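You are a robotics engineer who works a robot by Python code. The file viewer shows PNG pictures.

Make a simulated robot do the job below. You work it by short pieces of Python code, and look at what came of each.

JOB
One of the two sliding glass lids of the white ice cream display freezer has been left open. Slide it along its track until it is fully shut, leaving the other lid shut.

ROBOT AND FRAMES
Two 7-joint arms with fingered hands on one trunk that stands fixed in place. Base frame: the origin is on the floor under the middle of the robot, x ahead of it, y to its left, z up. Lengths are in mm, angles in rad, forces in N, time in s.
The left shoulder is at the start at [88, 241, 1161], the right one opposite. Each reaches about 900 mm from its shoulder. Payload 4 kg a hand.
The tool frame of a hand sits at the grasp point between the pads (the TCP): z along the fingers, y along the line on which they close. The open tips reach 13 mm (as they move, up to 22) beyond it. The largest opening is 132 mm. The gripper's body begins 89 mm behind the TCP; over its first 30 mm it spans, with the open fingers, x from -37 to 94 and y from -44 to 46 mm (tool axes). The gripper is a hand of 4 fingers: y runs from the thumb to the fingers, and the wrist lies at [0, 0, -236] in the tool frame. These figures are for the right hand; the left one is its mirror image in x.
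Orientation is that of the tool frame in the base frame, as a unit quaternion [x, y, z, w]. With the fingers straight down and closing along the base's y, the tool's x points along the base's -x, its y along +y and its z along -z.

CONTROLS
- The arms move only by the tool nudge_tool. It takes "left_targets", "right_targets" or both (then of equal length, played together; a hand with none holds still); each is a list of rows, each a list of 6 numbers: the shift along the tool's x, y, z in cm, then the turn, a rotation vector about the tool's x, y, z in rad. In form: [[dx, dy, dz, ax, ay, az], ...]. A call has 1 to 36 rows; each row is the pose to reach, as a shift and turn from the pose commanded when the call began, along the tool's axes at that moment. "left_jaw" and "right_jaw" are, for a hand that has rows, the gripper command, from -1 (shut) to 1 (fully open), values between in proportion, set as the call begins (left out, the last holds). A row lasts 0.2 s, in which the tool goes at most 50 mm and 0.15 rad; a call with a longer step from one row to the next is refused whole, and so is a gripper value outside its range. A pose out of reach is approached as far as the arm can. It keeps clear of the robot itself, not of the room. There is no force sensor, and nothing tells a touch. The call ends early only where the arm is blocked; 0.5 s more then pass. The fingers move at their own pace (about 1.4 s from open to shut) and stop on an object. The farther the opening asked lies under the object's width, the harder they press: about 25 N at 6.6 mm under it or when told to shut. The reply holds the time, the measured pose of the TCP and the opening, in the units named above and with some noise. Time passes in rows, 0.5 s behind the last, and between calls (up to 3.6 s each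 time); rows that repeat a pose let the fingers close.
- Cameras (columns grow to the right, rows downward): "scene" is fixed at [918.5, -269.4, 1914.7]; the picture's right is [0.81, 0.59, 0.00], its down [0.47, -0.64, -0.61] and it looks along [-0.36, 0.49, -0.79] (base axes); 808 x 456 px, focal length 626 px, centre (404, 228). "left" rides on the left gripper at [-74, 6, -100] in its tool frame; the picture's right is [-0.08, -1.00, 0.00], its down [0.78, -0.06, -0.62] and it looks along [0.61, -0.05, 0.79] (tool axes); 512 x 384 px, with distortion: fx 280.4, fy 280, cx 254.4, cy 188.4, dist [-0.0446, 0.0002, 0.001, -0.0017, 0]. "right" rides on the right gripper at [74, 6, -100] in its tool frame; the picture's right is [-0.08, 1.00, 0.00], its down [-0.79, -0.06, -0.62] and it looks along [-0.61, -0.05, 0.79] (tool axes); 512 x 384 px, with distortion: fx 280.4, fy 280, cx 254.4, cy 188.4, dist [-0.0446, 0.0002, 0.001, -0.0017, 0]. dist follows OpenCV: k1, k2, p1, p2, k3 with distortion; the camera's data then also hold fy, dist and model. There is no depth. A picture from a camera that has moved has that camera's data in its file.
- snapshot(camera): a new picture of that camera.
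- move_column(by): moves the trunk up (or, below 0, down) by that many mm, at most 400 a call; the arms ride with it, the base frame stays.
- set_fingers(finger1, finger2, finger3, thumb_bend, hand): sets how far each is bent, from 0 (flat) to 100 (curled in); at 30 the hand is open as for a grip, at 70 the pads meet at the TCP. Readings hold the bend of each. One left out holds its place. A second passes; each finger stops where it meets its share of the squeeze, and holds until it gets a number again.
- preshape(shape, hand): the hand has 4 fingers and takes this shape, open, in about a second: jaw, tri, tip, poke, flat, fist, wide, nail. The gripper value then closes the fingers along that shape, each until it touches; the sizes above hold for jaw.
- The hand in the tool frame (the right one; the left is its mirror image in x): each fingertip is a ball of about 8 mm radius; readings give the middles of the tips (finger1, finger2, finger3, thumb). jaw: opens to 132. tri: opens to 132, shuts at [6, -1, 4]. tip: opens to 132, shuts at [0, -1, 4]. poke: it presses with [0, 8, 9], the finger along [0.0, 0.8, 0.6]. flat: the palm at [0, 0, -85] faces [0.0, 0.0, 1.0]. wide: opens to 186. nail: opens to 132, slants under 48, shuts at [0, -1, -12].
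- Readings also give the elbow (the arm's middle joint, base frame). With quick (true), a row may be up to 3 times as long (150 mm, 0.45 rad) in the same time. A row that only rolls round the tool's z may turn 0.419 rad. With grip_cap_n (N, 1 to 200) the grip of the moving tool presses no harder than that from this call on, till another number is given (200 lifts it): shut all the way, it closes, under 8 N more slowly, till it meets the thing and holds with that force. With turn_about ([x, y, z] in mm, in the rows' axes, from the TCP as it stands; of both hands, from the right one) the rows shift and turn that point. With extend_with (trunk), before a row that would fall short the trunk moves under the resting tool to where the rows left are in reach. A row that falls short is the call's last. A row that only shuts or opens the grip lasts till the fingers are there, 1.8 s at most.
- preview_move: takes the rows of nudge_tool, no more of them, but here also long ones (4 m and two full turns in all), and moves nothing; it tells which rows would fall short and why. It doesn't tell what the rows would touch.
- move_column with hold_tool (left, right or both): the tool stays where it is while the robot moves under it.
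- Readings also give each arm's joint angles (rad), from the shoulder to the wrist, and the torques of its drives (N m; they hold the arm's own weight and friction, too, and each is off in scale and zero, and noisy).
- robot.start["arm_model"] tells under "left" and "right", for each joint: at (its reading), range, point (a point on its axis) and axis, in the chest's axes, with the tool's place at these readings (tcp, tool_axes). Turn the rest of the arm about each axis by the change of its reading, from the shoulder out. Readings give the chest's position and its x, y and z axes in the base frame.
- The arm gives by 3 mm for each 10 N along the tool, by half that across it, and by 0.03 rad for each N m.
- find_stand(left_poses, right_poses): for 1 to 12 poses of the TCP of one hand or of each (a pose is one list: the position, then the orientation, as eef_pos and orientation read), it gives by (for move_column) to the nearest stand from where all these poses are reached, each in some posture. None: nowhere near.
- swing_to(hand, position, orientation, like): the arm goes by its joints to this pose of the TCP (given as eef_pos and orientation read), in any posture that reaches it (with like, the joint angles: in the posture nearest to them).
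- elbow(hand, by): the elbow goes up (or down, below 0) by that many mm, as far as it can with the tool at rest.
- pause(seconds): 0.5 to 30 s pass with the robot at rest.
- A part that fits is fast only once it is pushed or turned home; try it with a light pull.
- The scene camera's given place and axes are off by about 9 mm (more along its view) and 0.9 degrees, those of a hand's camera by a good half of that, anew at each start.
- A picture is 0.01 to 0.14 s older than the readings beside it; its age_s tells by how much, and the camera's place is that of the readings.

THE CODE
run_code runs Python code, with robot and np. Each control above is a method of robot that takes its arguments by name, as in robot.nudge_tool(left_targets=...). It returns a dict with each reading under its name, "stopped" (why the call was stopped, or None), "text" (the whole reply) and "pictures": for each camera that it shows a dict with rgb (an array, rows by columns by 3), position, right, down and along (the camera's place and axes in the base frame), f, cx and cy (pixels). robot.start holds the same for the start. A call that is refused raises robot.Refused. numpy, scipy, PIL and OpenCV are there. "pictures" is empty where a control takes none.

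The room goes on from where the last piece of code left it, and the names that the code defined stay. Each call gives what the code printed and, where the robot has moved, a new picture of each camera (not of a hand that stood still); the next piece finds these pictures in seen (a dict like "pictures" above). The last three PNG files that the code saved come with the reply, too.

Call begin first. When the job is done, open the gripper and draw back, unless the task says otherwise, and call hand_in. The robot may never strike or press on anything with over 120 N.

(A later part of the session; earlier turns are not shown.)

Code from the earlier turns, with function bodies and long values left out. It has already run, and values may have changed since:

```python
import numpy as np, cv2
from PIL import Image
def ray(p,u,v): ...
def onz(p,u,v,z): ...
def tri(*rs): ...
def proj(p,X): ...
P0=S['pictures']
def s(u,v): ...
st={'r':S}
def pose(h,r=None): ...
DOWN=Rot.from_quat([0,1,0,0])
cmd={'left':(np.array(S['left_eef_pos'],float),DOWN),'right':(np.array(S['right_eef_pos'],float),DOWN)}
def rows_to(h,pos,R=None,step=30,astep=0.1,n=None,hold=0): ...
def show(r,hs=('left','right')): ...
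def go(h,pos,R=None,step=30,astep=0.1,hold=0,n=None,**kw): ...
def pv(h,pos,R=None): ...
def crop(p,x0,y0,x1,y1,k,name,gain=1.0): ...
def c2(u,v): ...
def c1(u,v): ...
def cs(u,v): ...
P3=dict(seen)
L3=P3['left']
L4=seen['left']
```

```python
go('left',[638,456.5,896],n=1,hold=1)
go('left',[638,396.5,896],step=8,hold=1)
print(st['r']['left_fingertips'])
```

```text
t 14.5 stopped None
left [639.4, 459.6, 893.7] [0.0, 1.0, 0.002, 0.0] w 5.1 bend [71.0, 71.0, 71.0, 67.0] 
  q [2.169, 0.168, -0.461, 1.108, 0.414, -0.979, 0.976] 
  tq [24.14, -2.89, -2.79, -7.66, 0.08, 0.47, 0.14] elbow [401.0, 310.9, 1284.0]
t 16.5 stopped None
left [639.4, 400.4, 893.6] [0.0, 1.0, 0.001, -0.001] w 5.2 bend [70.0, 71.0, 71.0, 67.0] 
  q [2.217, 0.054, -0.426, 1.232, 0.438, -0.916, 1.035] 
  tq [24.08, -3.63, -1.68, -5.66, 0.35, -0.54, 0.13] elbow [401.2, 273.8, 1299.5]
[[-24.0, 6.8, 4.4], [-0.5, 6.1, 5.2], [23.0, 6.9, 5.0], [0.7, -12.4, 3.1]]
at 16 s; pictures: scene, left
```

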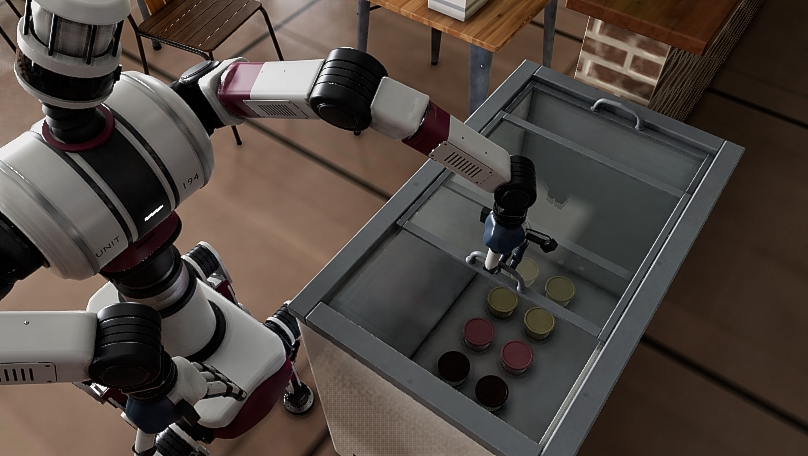

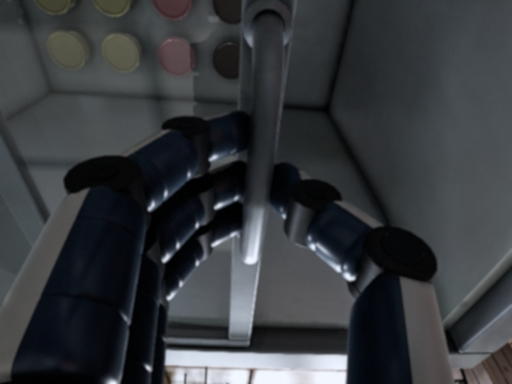

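```python
go('left',[638,296.5,896],step=10)
go('left',[638,196.5,896],step=10,hold=1)
print(st['r']['left_fingertips'], st['r']['chest position'])
```

```text
t 18.8 stopped None
left [638.4, 298.1, 894.0] [-0.001, 1.0, 0.0, -0.002] w 5.2 bend [70.0, 71.0, 71.0, 67.0] 
  q [2.26, -0.131, -0.354, 1.342, 0.487, -0.873, 1.164] 
  tq [26.41, -0.87, -2.31, -7.32, 0.56, 0.17, 0.09] elbow [396.5, 209.5, 1313.9]
t 21.2 stopped None
left [639.8, 199.5, 892.8] [-0.001, 1.0, 0.001, 0.0] w 5.2 bend [71.0, 71.0, 71.0, 67.0] 
  q [2.285, -0.239, -0.195, 1.347, 0.394, -0.841, 1.396] 
  tq [22.55, 1.01, -1.05, -5.48, 0.24, -0.93, 0.12] elbow [384.9, 167.0, 1318.8]
[[-24.0, 6.8, 4.4], [0.2, 5.1, 4.6], [23.0, 6.9, 5.0], [-0.6, -13.3, 2.5]] [66.9, 0.5, 1166.6]
at 21 s; pictures: scene, left
```

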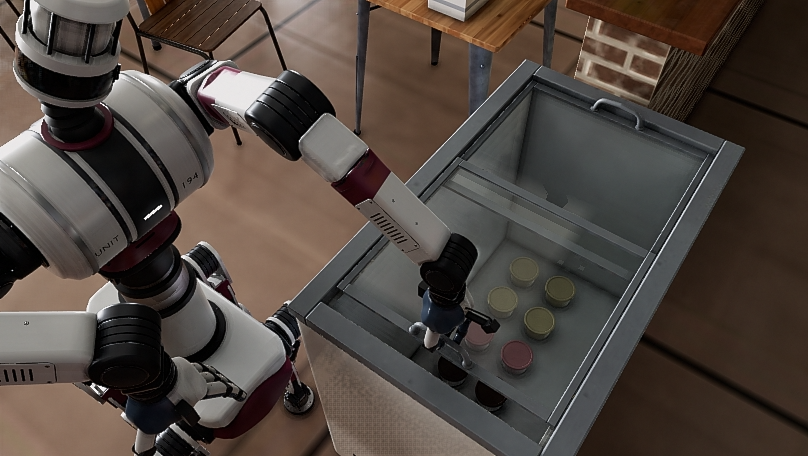

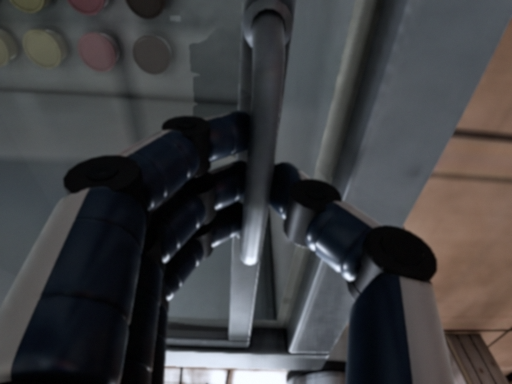

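```python
P5=dict(seen);L5=P5['left']
crop(L5,200,240,380,384,7,'l5.png',1.5)
for nm,(u,v),z in (('lid edge',(251,338),862),('lid edge',(289,60),862),('rim in',(290,351),866),('rim in',(403,30),866),('rim in',(353,180),866)):
    print(nm,onz(L5,u,v,z).round(1))
```

```text
lid edge [414.7 186.6 862. ]
lid edge [683.8 189.2 862. ]
rim in [395.3 142.9 866. ]
rim in [700.7 145.2 866. ]
rim in [624.7 144.  866. ]
at 21 s; pictures: l5.png
```

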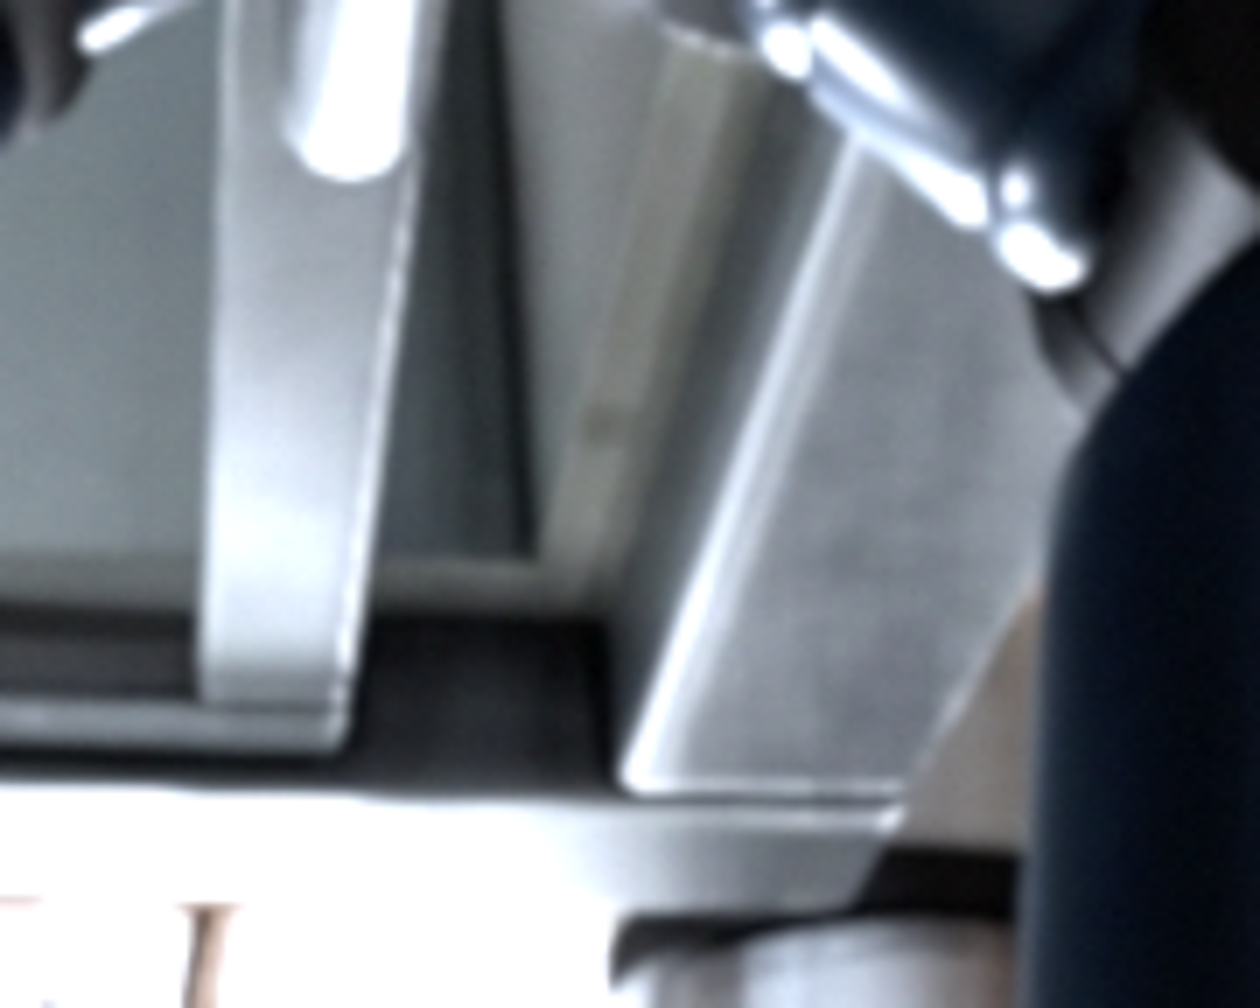

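```python
go('left',[638,162.5,896],step=6,hold=1)
for y in (159.5,156.5,153.5):
    r=go('left',[638,y,896],n=1,hold=1)
    print(r['left_fingertips'])
```

```text
t 22.7 stopped None
left [639.7, 166.1, 892.5] [-0.001, 1.0, 0.001, -0.002] w 5.6 bend [71.0, 71.0, 71.0, 67.0] 
  q [2.292, -0.236, -0.087, 1.323, 0.267, -0.838, 1.543] 
  tq [23.51, 1.81, -0.42, -7.72, 0.55, 0.41, 0.14] elbow [385.9, 164.9, 1317.0]
t 23.3 stopped None
left [639.7, 162.2, 892.5] [-0.001, 1.0, 0.0, -0.002] w 5.5 bend [71.0, 71.0, 71.0, 67.0] 
  q [2.29, -0.239, -0.086, 1.319, 0.269, -0.84, 1.546] 
  tq [23.89, 1.59, -0.37, -7.66, 0.55, 0.51, 0.1] elbow [382.0, 164.7, 1317.1]
[[-23.2, 6.9, 3.9], [0.2, 5.1, 4.6], [22.8, 6.9, 3.7], [-0.6, -13.3, 2.5]]
t 23.8 stopped None
left [638.7, 158.3, 892.8] [-0.001, 1.0, 0.0, -0.002] w 5.5 bend [71.0, 71.0, 71.0, 67.0] 
  q [2.292, -0.244, -0.084, 1.318, 0.271, -0.843, 1.552] 
  tq [25.24, 1.82, -0.52, -8.02, 0.55, 0.37, 0.1] elbow [384.8, 161.1, 1317.7]
[[-23.2, 6.9, 3.9], [0.2, 5.1, 4.6], [23.2, 7.5, 5.2], [-0.6, -13.3, 2.5]]
t 24.3 stopped None
left [639.3, 158.5, 891.9] [-0.001, 1.0, 0.001, -0.001] w 5.5 bend [71.0, 71.0, 71.0, 67.0] 
  q [2.29, -0.248, -0.082, 1.318, 0.271, -0.841, 1.553] 
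  tq [24.32, 0.45, 1.34, -7.74, 1.07, 0.2, 0.12] elbow [382.7, 160.7, 1319.3]
[[-22.9, 7.0, 4.8], [0.2, 5.1, 4.6], [23.2, 7.5, 5.2], [-0.2, -11.5, 2.1]]
at 24 s; pictures: scene, left
```

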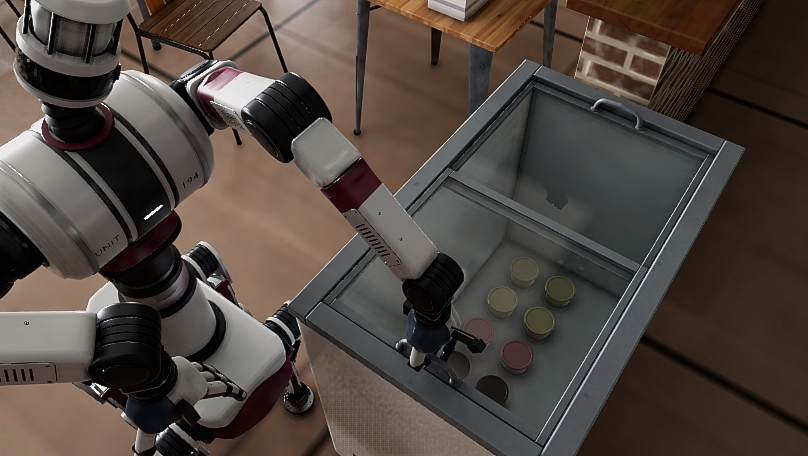

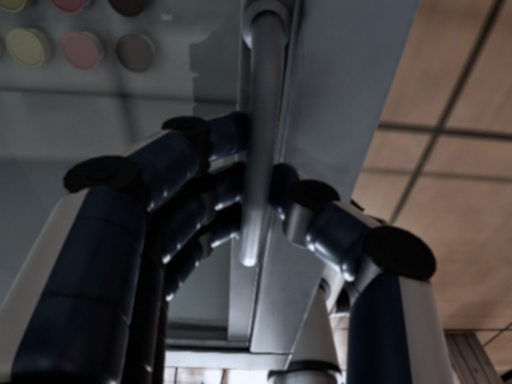

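```python
P6=dict(seen)
r=go('left',[638,151,896],n=1,hold=2)
print(r['left_fingertips'])
L7=robot.snapshot(camera='left')['pictures']['left']
a=np.hstack([P6['left']['rgb'][:,210:330],L7['rgb'][:,210:330]])
Image.fromarray(np.clip(a*1.5,0,255).astype(np.uint8)).resize((240*4,384*4),Image.BICUBIC).save('cmp.png')
```

```text
t 25.0 stopped None
left [639.4, 158.8, 891.6] [-0.001, 1.0, 0.001, -0.001] w 5.4 bend [70.0, 71.0, 70.0, 67.0] 
  q [2.281, -0.234, -0.061, 1.311, 0.234, -0.836, 1.58] 
  tq [24.14, 0.17, 3.7, -7.68, 1.69, 0.18, 0.08] elbow [385.3, 164.6, 1319.5]
[[-23.3, 8.8, 4.5], [-0.2, 5.9, 4.4], [23.2, 7.5, 5.2], [0.0, -10.8, 2.5]]
at 25 s; pictures: scene, cmp.png
```

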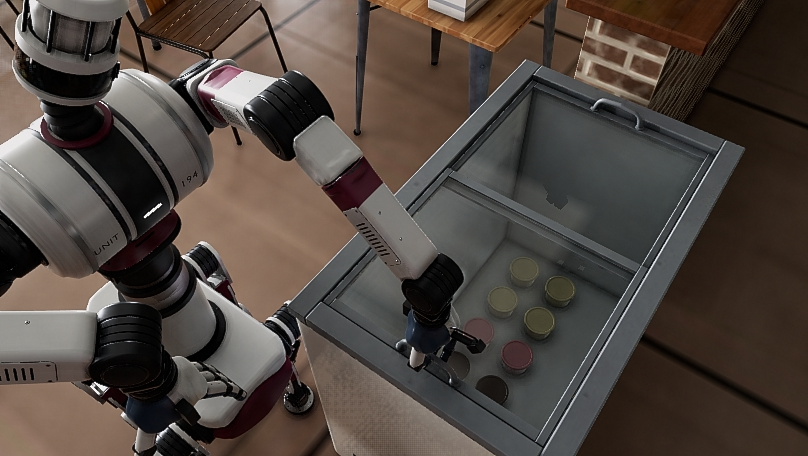

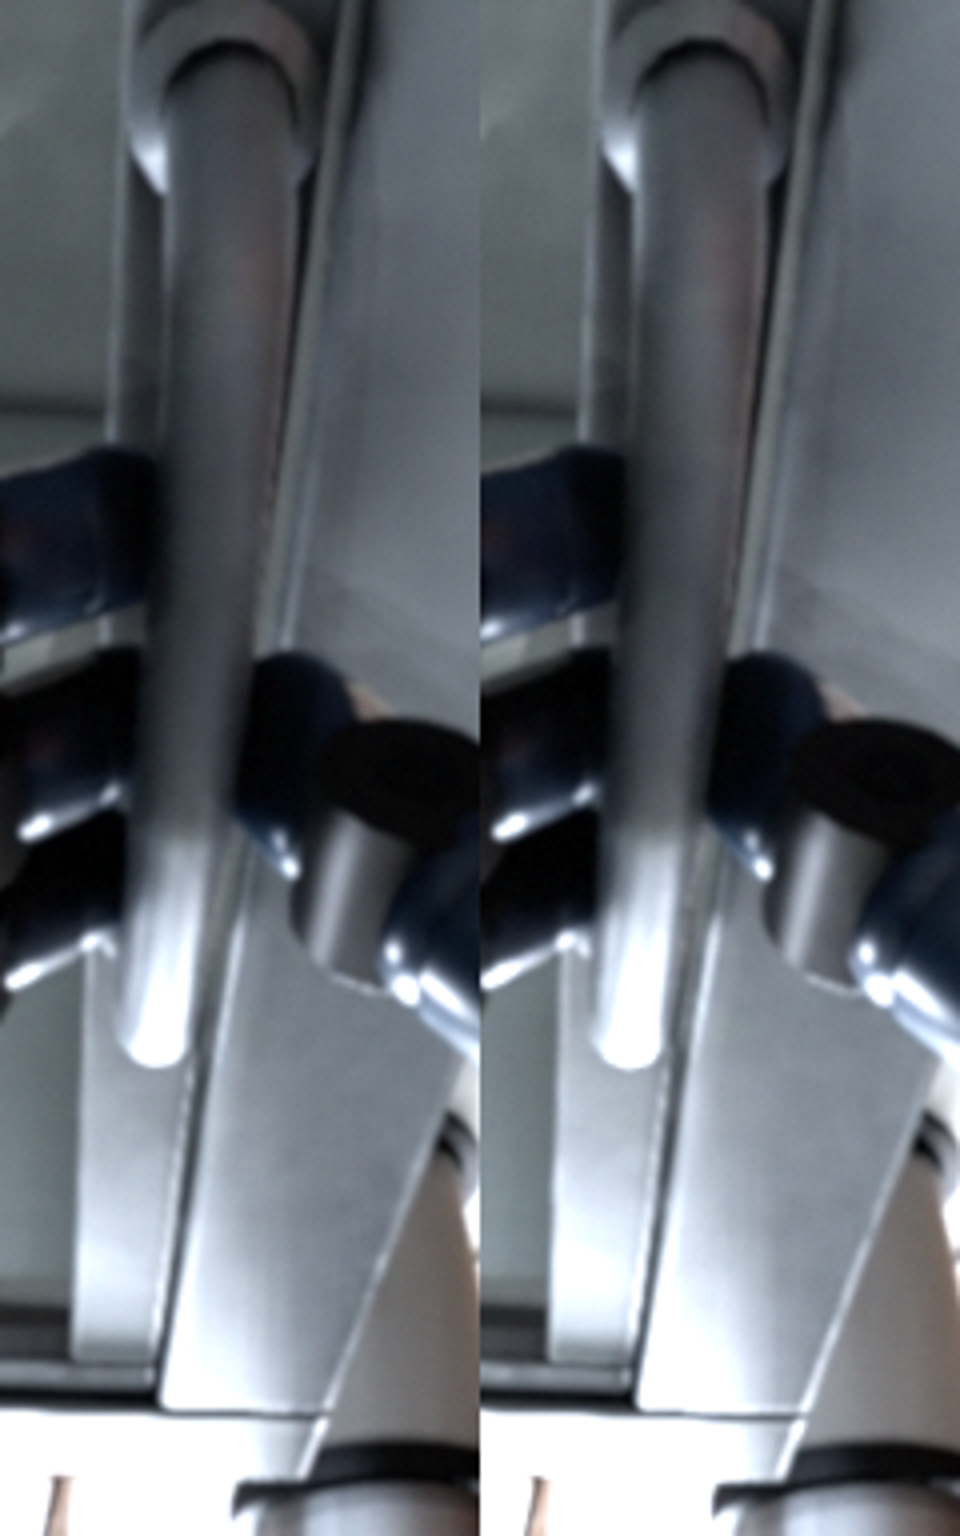

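```python
go('left',[638,153,896],n=1,hold=0)
r=go('left',[638,153,896],n=1,hold=5,left_jaw=0.1)
print(r['left_fingertips'])
A=robot.snapshot(camera='left')['pictures']['left']
Image.fromarray(A['rgb']).save('open.png')
if r['left_width']>55:
    go('left',[638,153,960],step=12,hold=1)
```

```text
t 25.5 stopped None
left [639.3, 159.1, 892.0] [-0.001, 1.0, 0.001, -0.001] w 4.4 bend [70.0, 71.0, 70.0, 68.0] 
  q [2.283, -0.232, -0.061, 1.314, 0.234, -0.834, 1.578] 
  tq [24.5, 0.56, 2.36, -7.05, 1.27, -0.12, 0.05] elbow [386.3, 164.1, 1319.2]
t 28.7 stopped None
left [639.3, 155.9, 895.1] [0.0, 1.0, 0.0, 0.0] w 71.5 bend [48.0, 48.0, 48.0, 48.0] 
  q [2.283, -0.232, -0.059, 1.309, 0.236, -0.84, 1.576] 
  tq [19.25, 1.85, -0.93, -4.89, 0.08, 0.17, 0.13] elbow [386.3, 164.1, 1319.2]
[[-23.2, 43.2, 5.6], [0.0, 44.8, 5.0], [22.4, 44.1, 5.4], [0.3, -45.2, 4.2]]
t 30.4 stopped None
left [638.9, 155.5, 957.6] [0.0, 1.0, 0.0, 0.0] w 71.5 bend [48.0, 48.0, 48.0, 48.0] 
  q [2.4, -0.232, -0.058, 1.314, 0.236, -0.951, 1.576] 
  tq [19.12, 2.95, -1.09, -5.01, 0.05, 0.13, 0.09] elbow [364.3, 164.2, 1354.2]
at 30 s; pictures: scene, left, open.png
```

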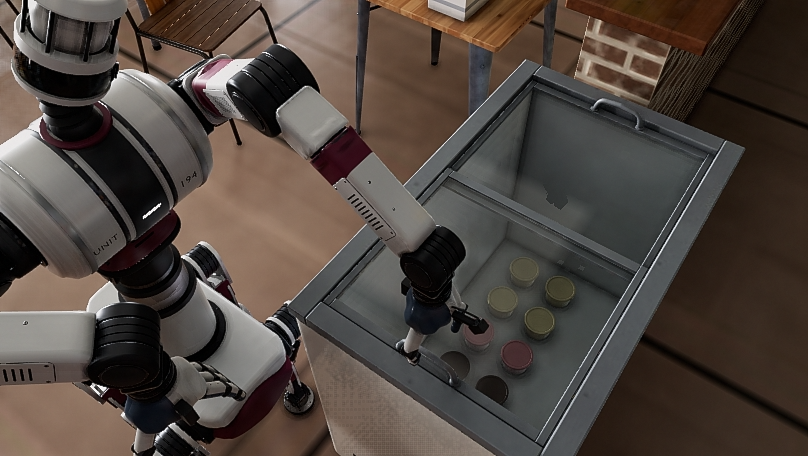

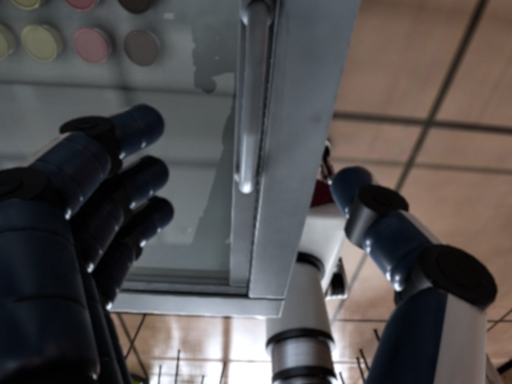

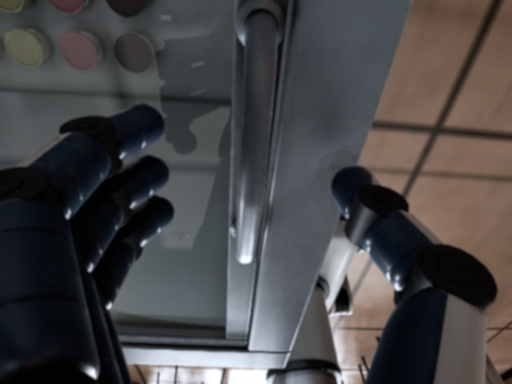

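```python
go('left',[600,200,1050],step=30,left_jaw=1)
go('left',[445,460,1110],step=40,hold=1)
robot.pause(seconds=2)
F=robot.snapshot(camera='scene')['pictures']['scene']
Image.fromarray(F['rgb'][30:456,280:770]).resize((1470,1278),Image.LANCZOS).save('f.png')
a=np.vstack([P0['scene']['rgb'][70:190,560:760],F['rgb'][70:190,560:760]])
Image.fromarray(np.clip(a*1.4,0,255).astype(np.uint8)).resize((1000,1200),Image.BICUBIC).save('cmp.png')
```

```text
t 31.7 stopped None
left [601.4, 200.9, 1046.7] [0.0, 1.0, -0.001, 0.0] w 132.2 bend [30.0, 30.0, 29.0, 30.0] 
  q [2.644, -0.166, -0.079, 1.477, 0.211, -1.038, 1.497] 
  tq [16.96, 1.31, -1.18, -5.68, -0.03, 0.1, 0.16] elbow [312.6, 187.4, 1420.2]
t 34.1 stopped None
left [446.1, 463.6, 1106.7] [0.0, 1.0, -0.001, 0.0] w 132.2 bend [30.0, 30.0, 29.0, 30.0] 
  q [2.958, 0.065, -0.628, 1.798, 0.166, -1.045, 0.869] 
  tq [9.88, -6.05, -0.41, -5.51, 0.03, 0.17, 0.18] elbow [223.6, 280.4, 1475.2]
at 36 s; pictures: scene, left, f.png, cmp.png
```

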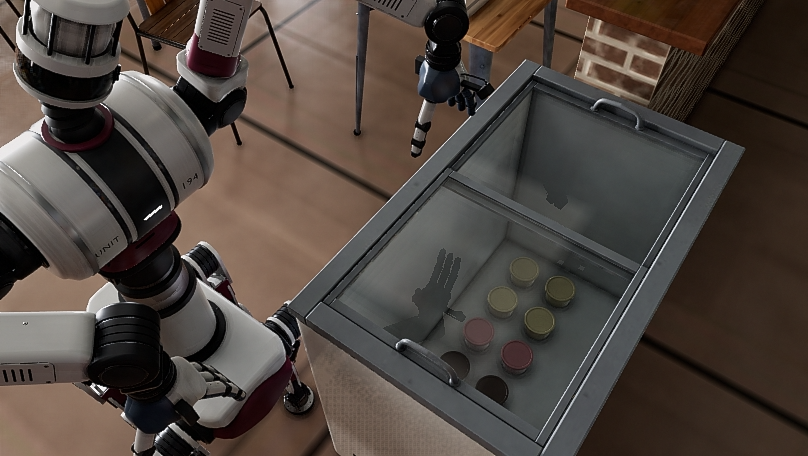

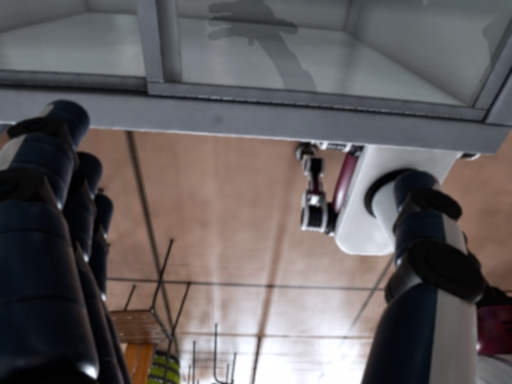

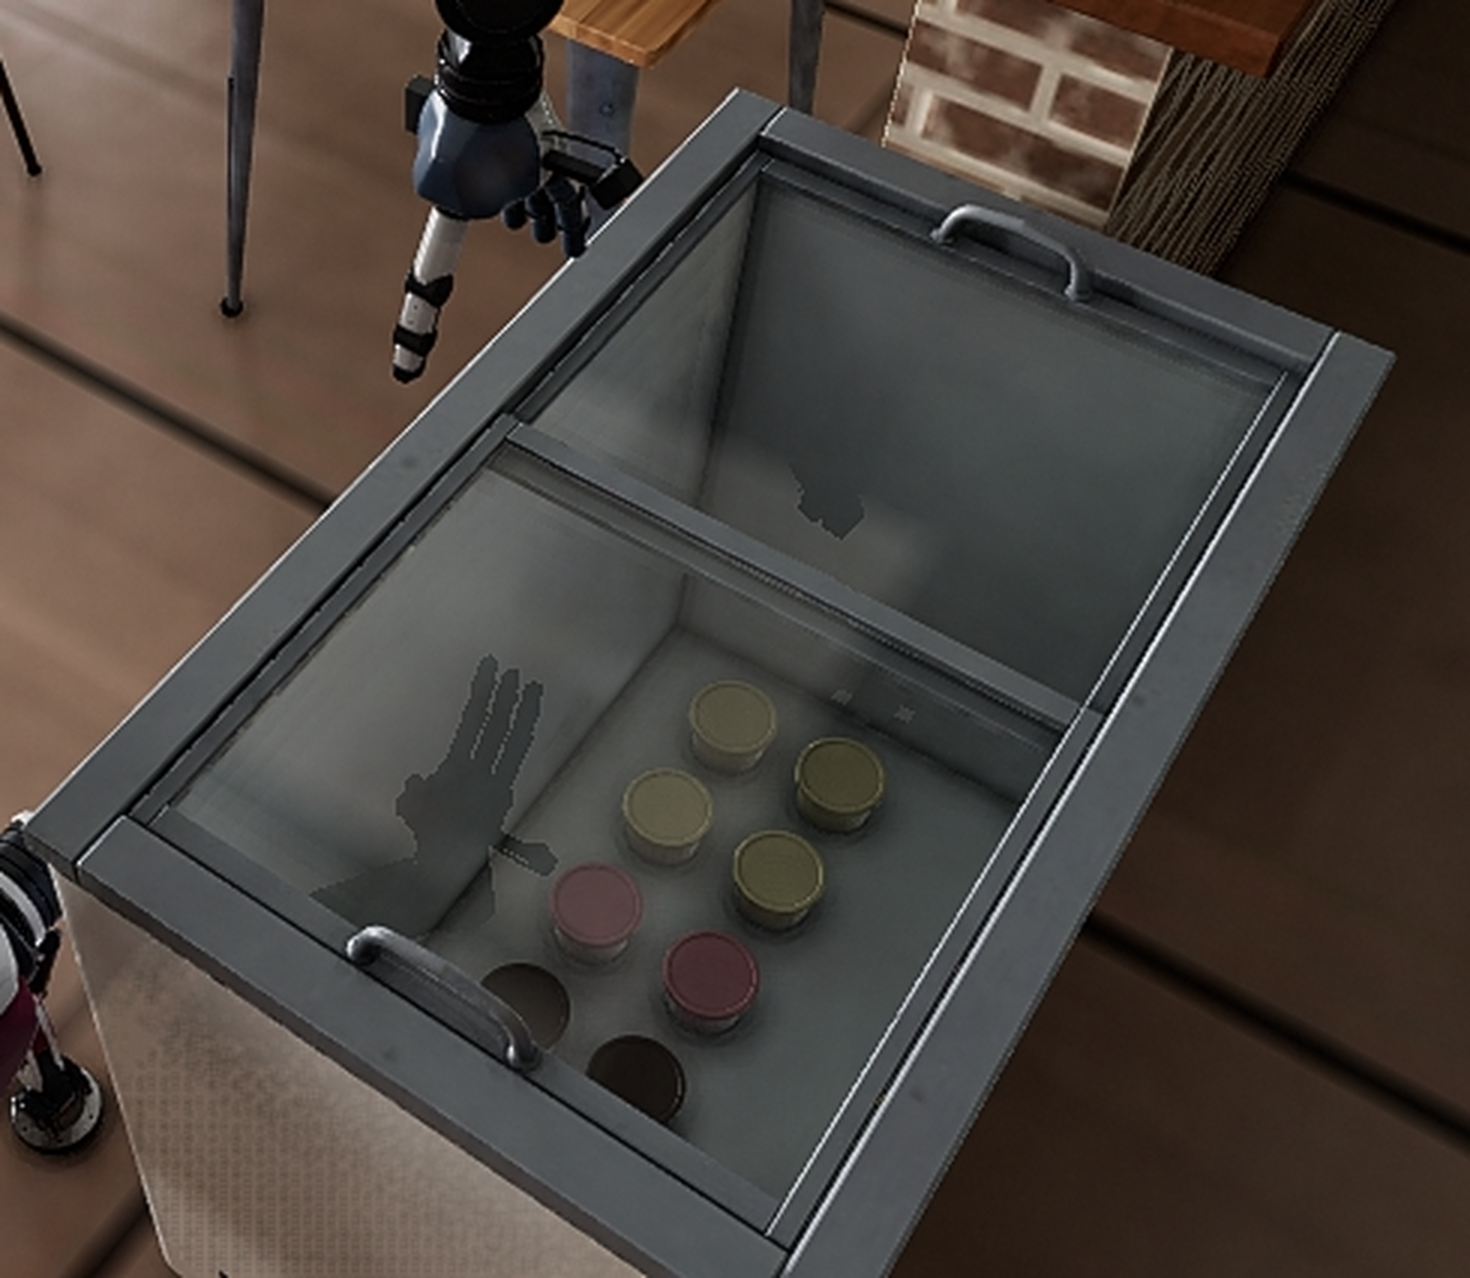

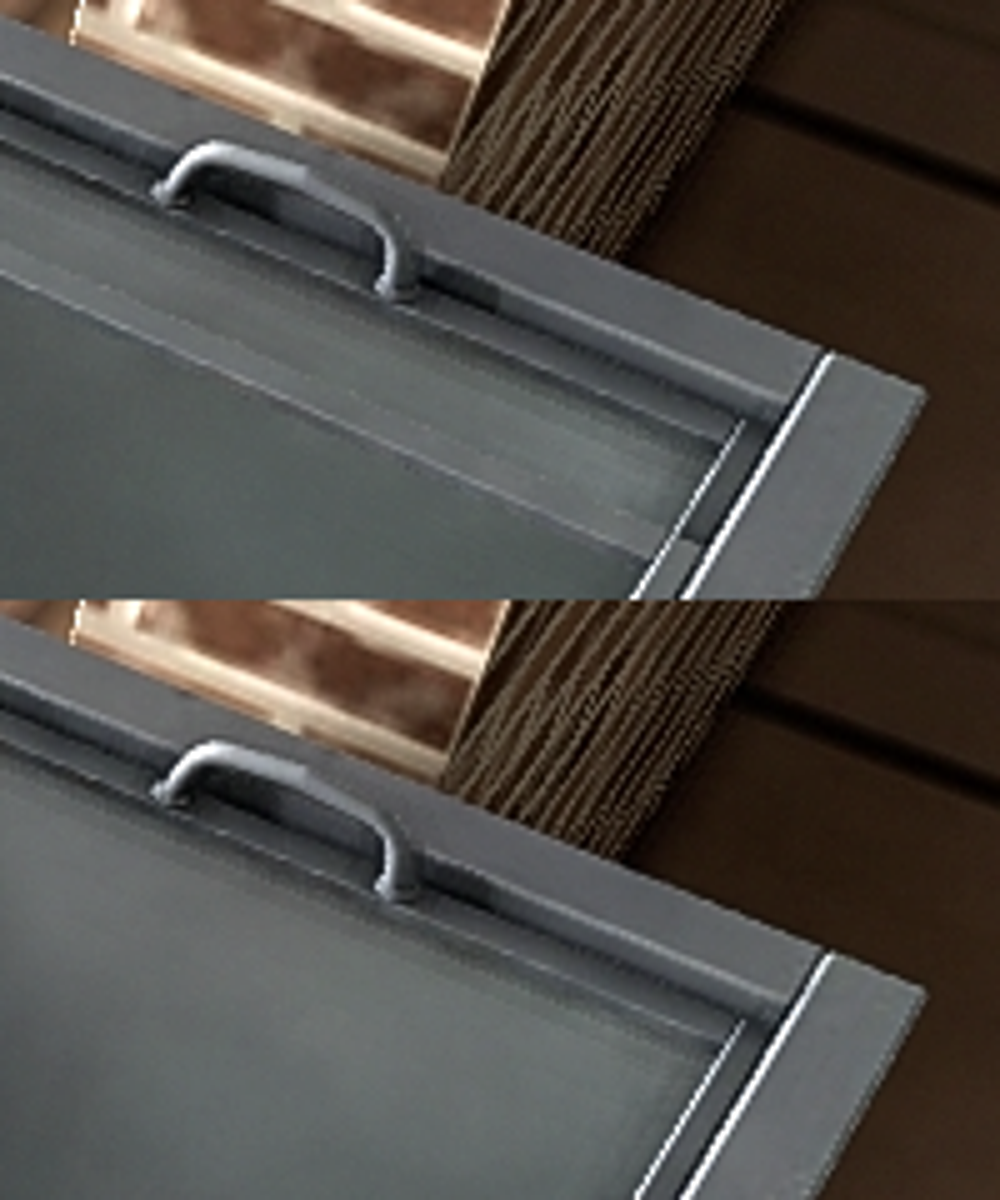

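Request:
hand_in()

```text
Handed in.
```

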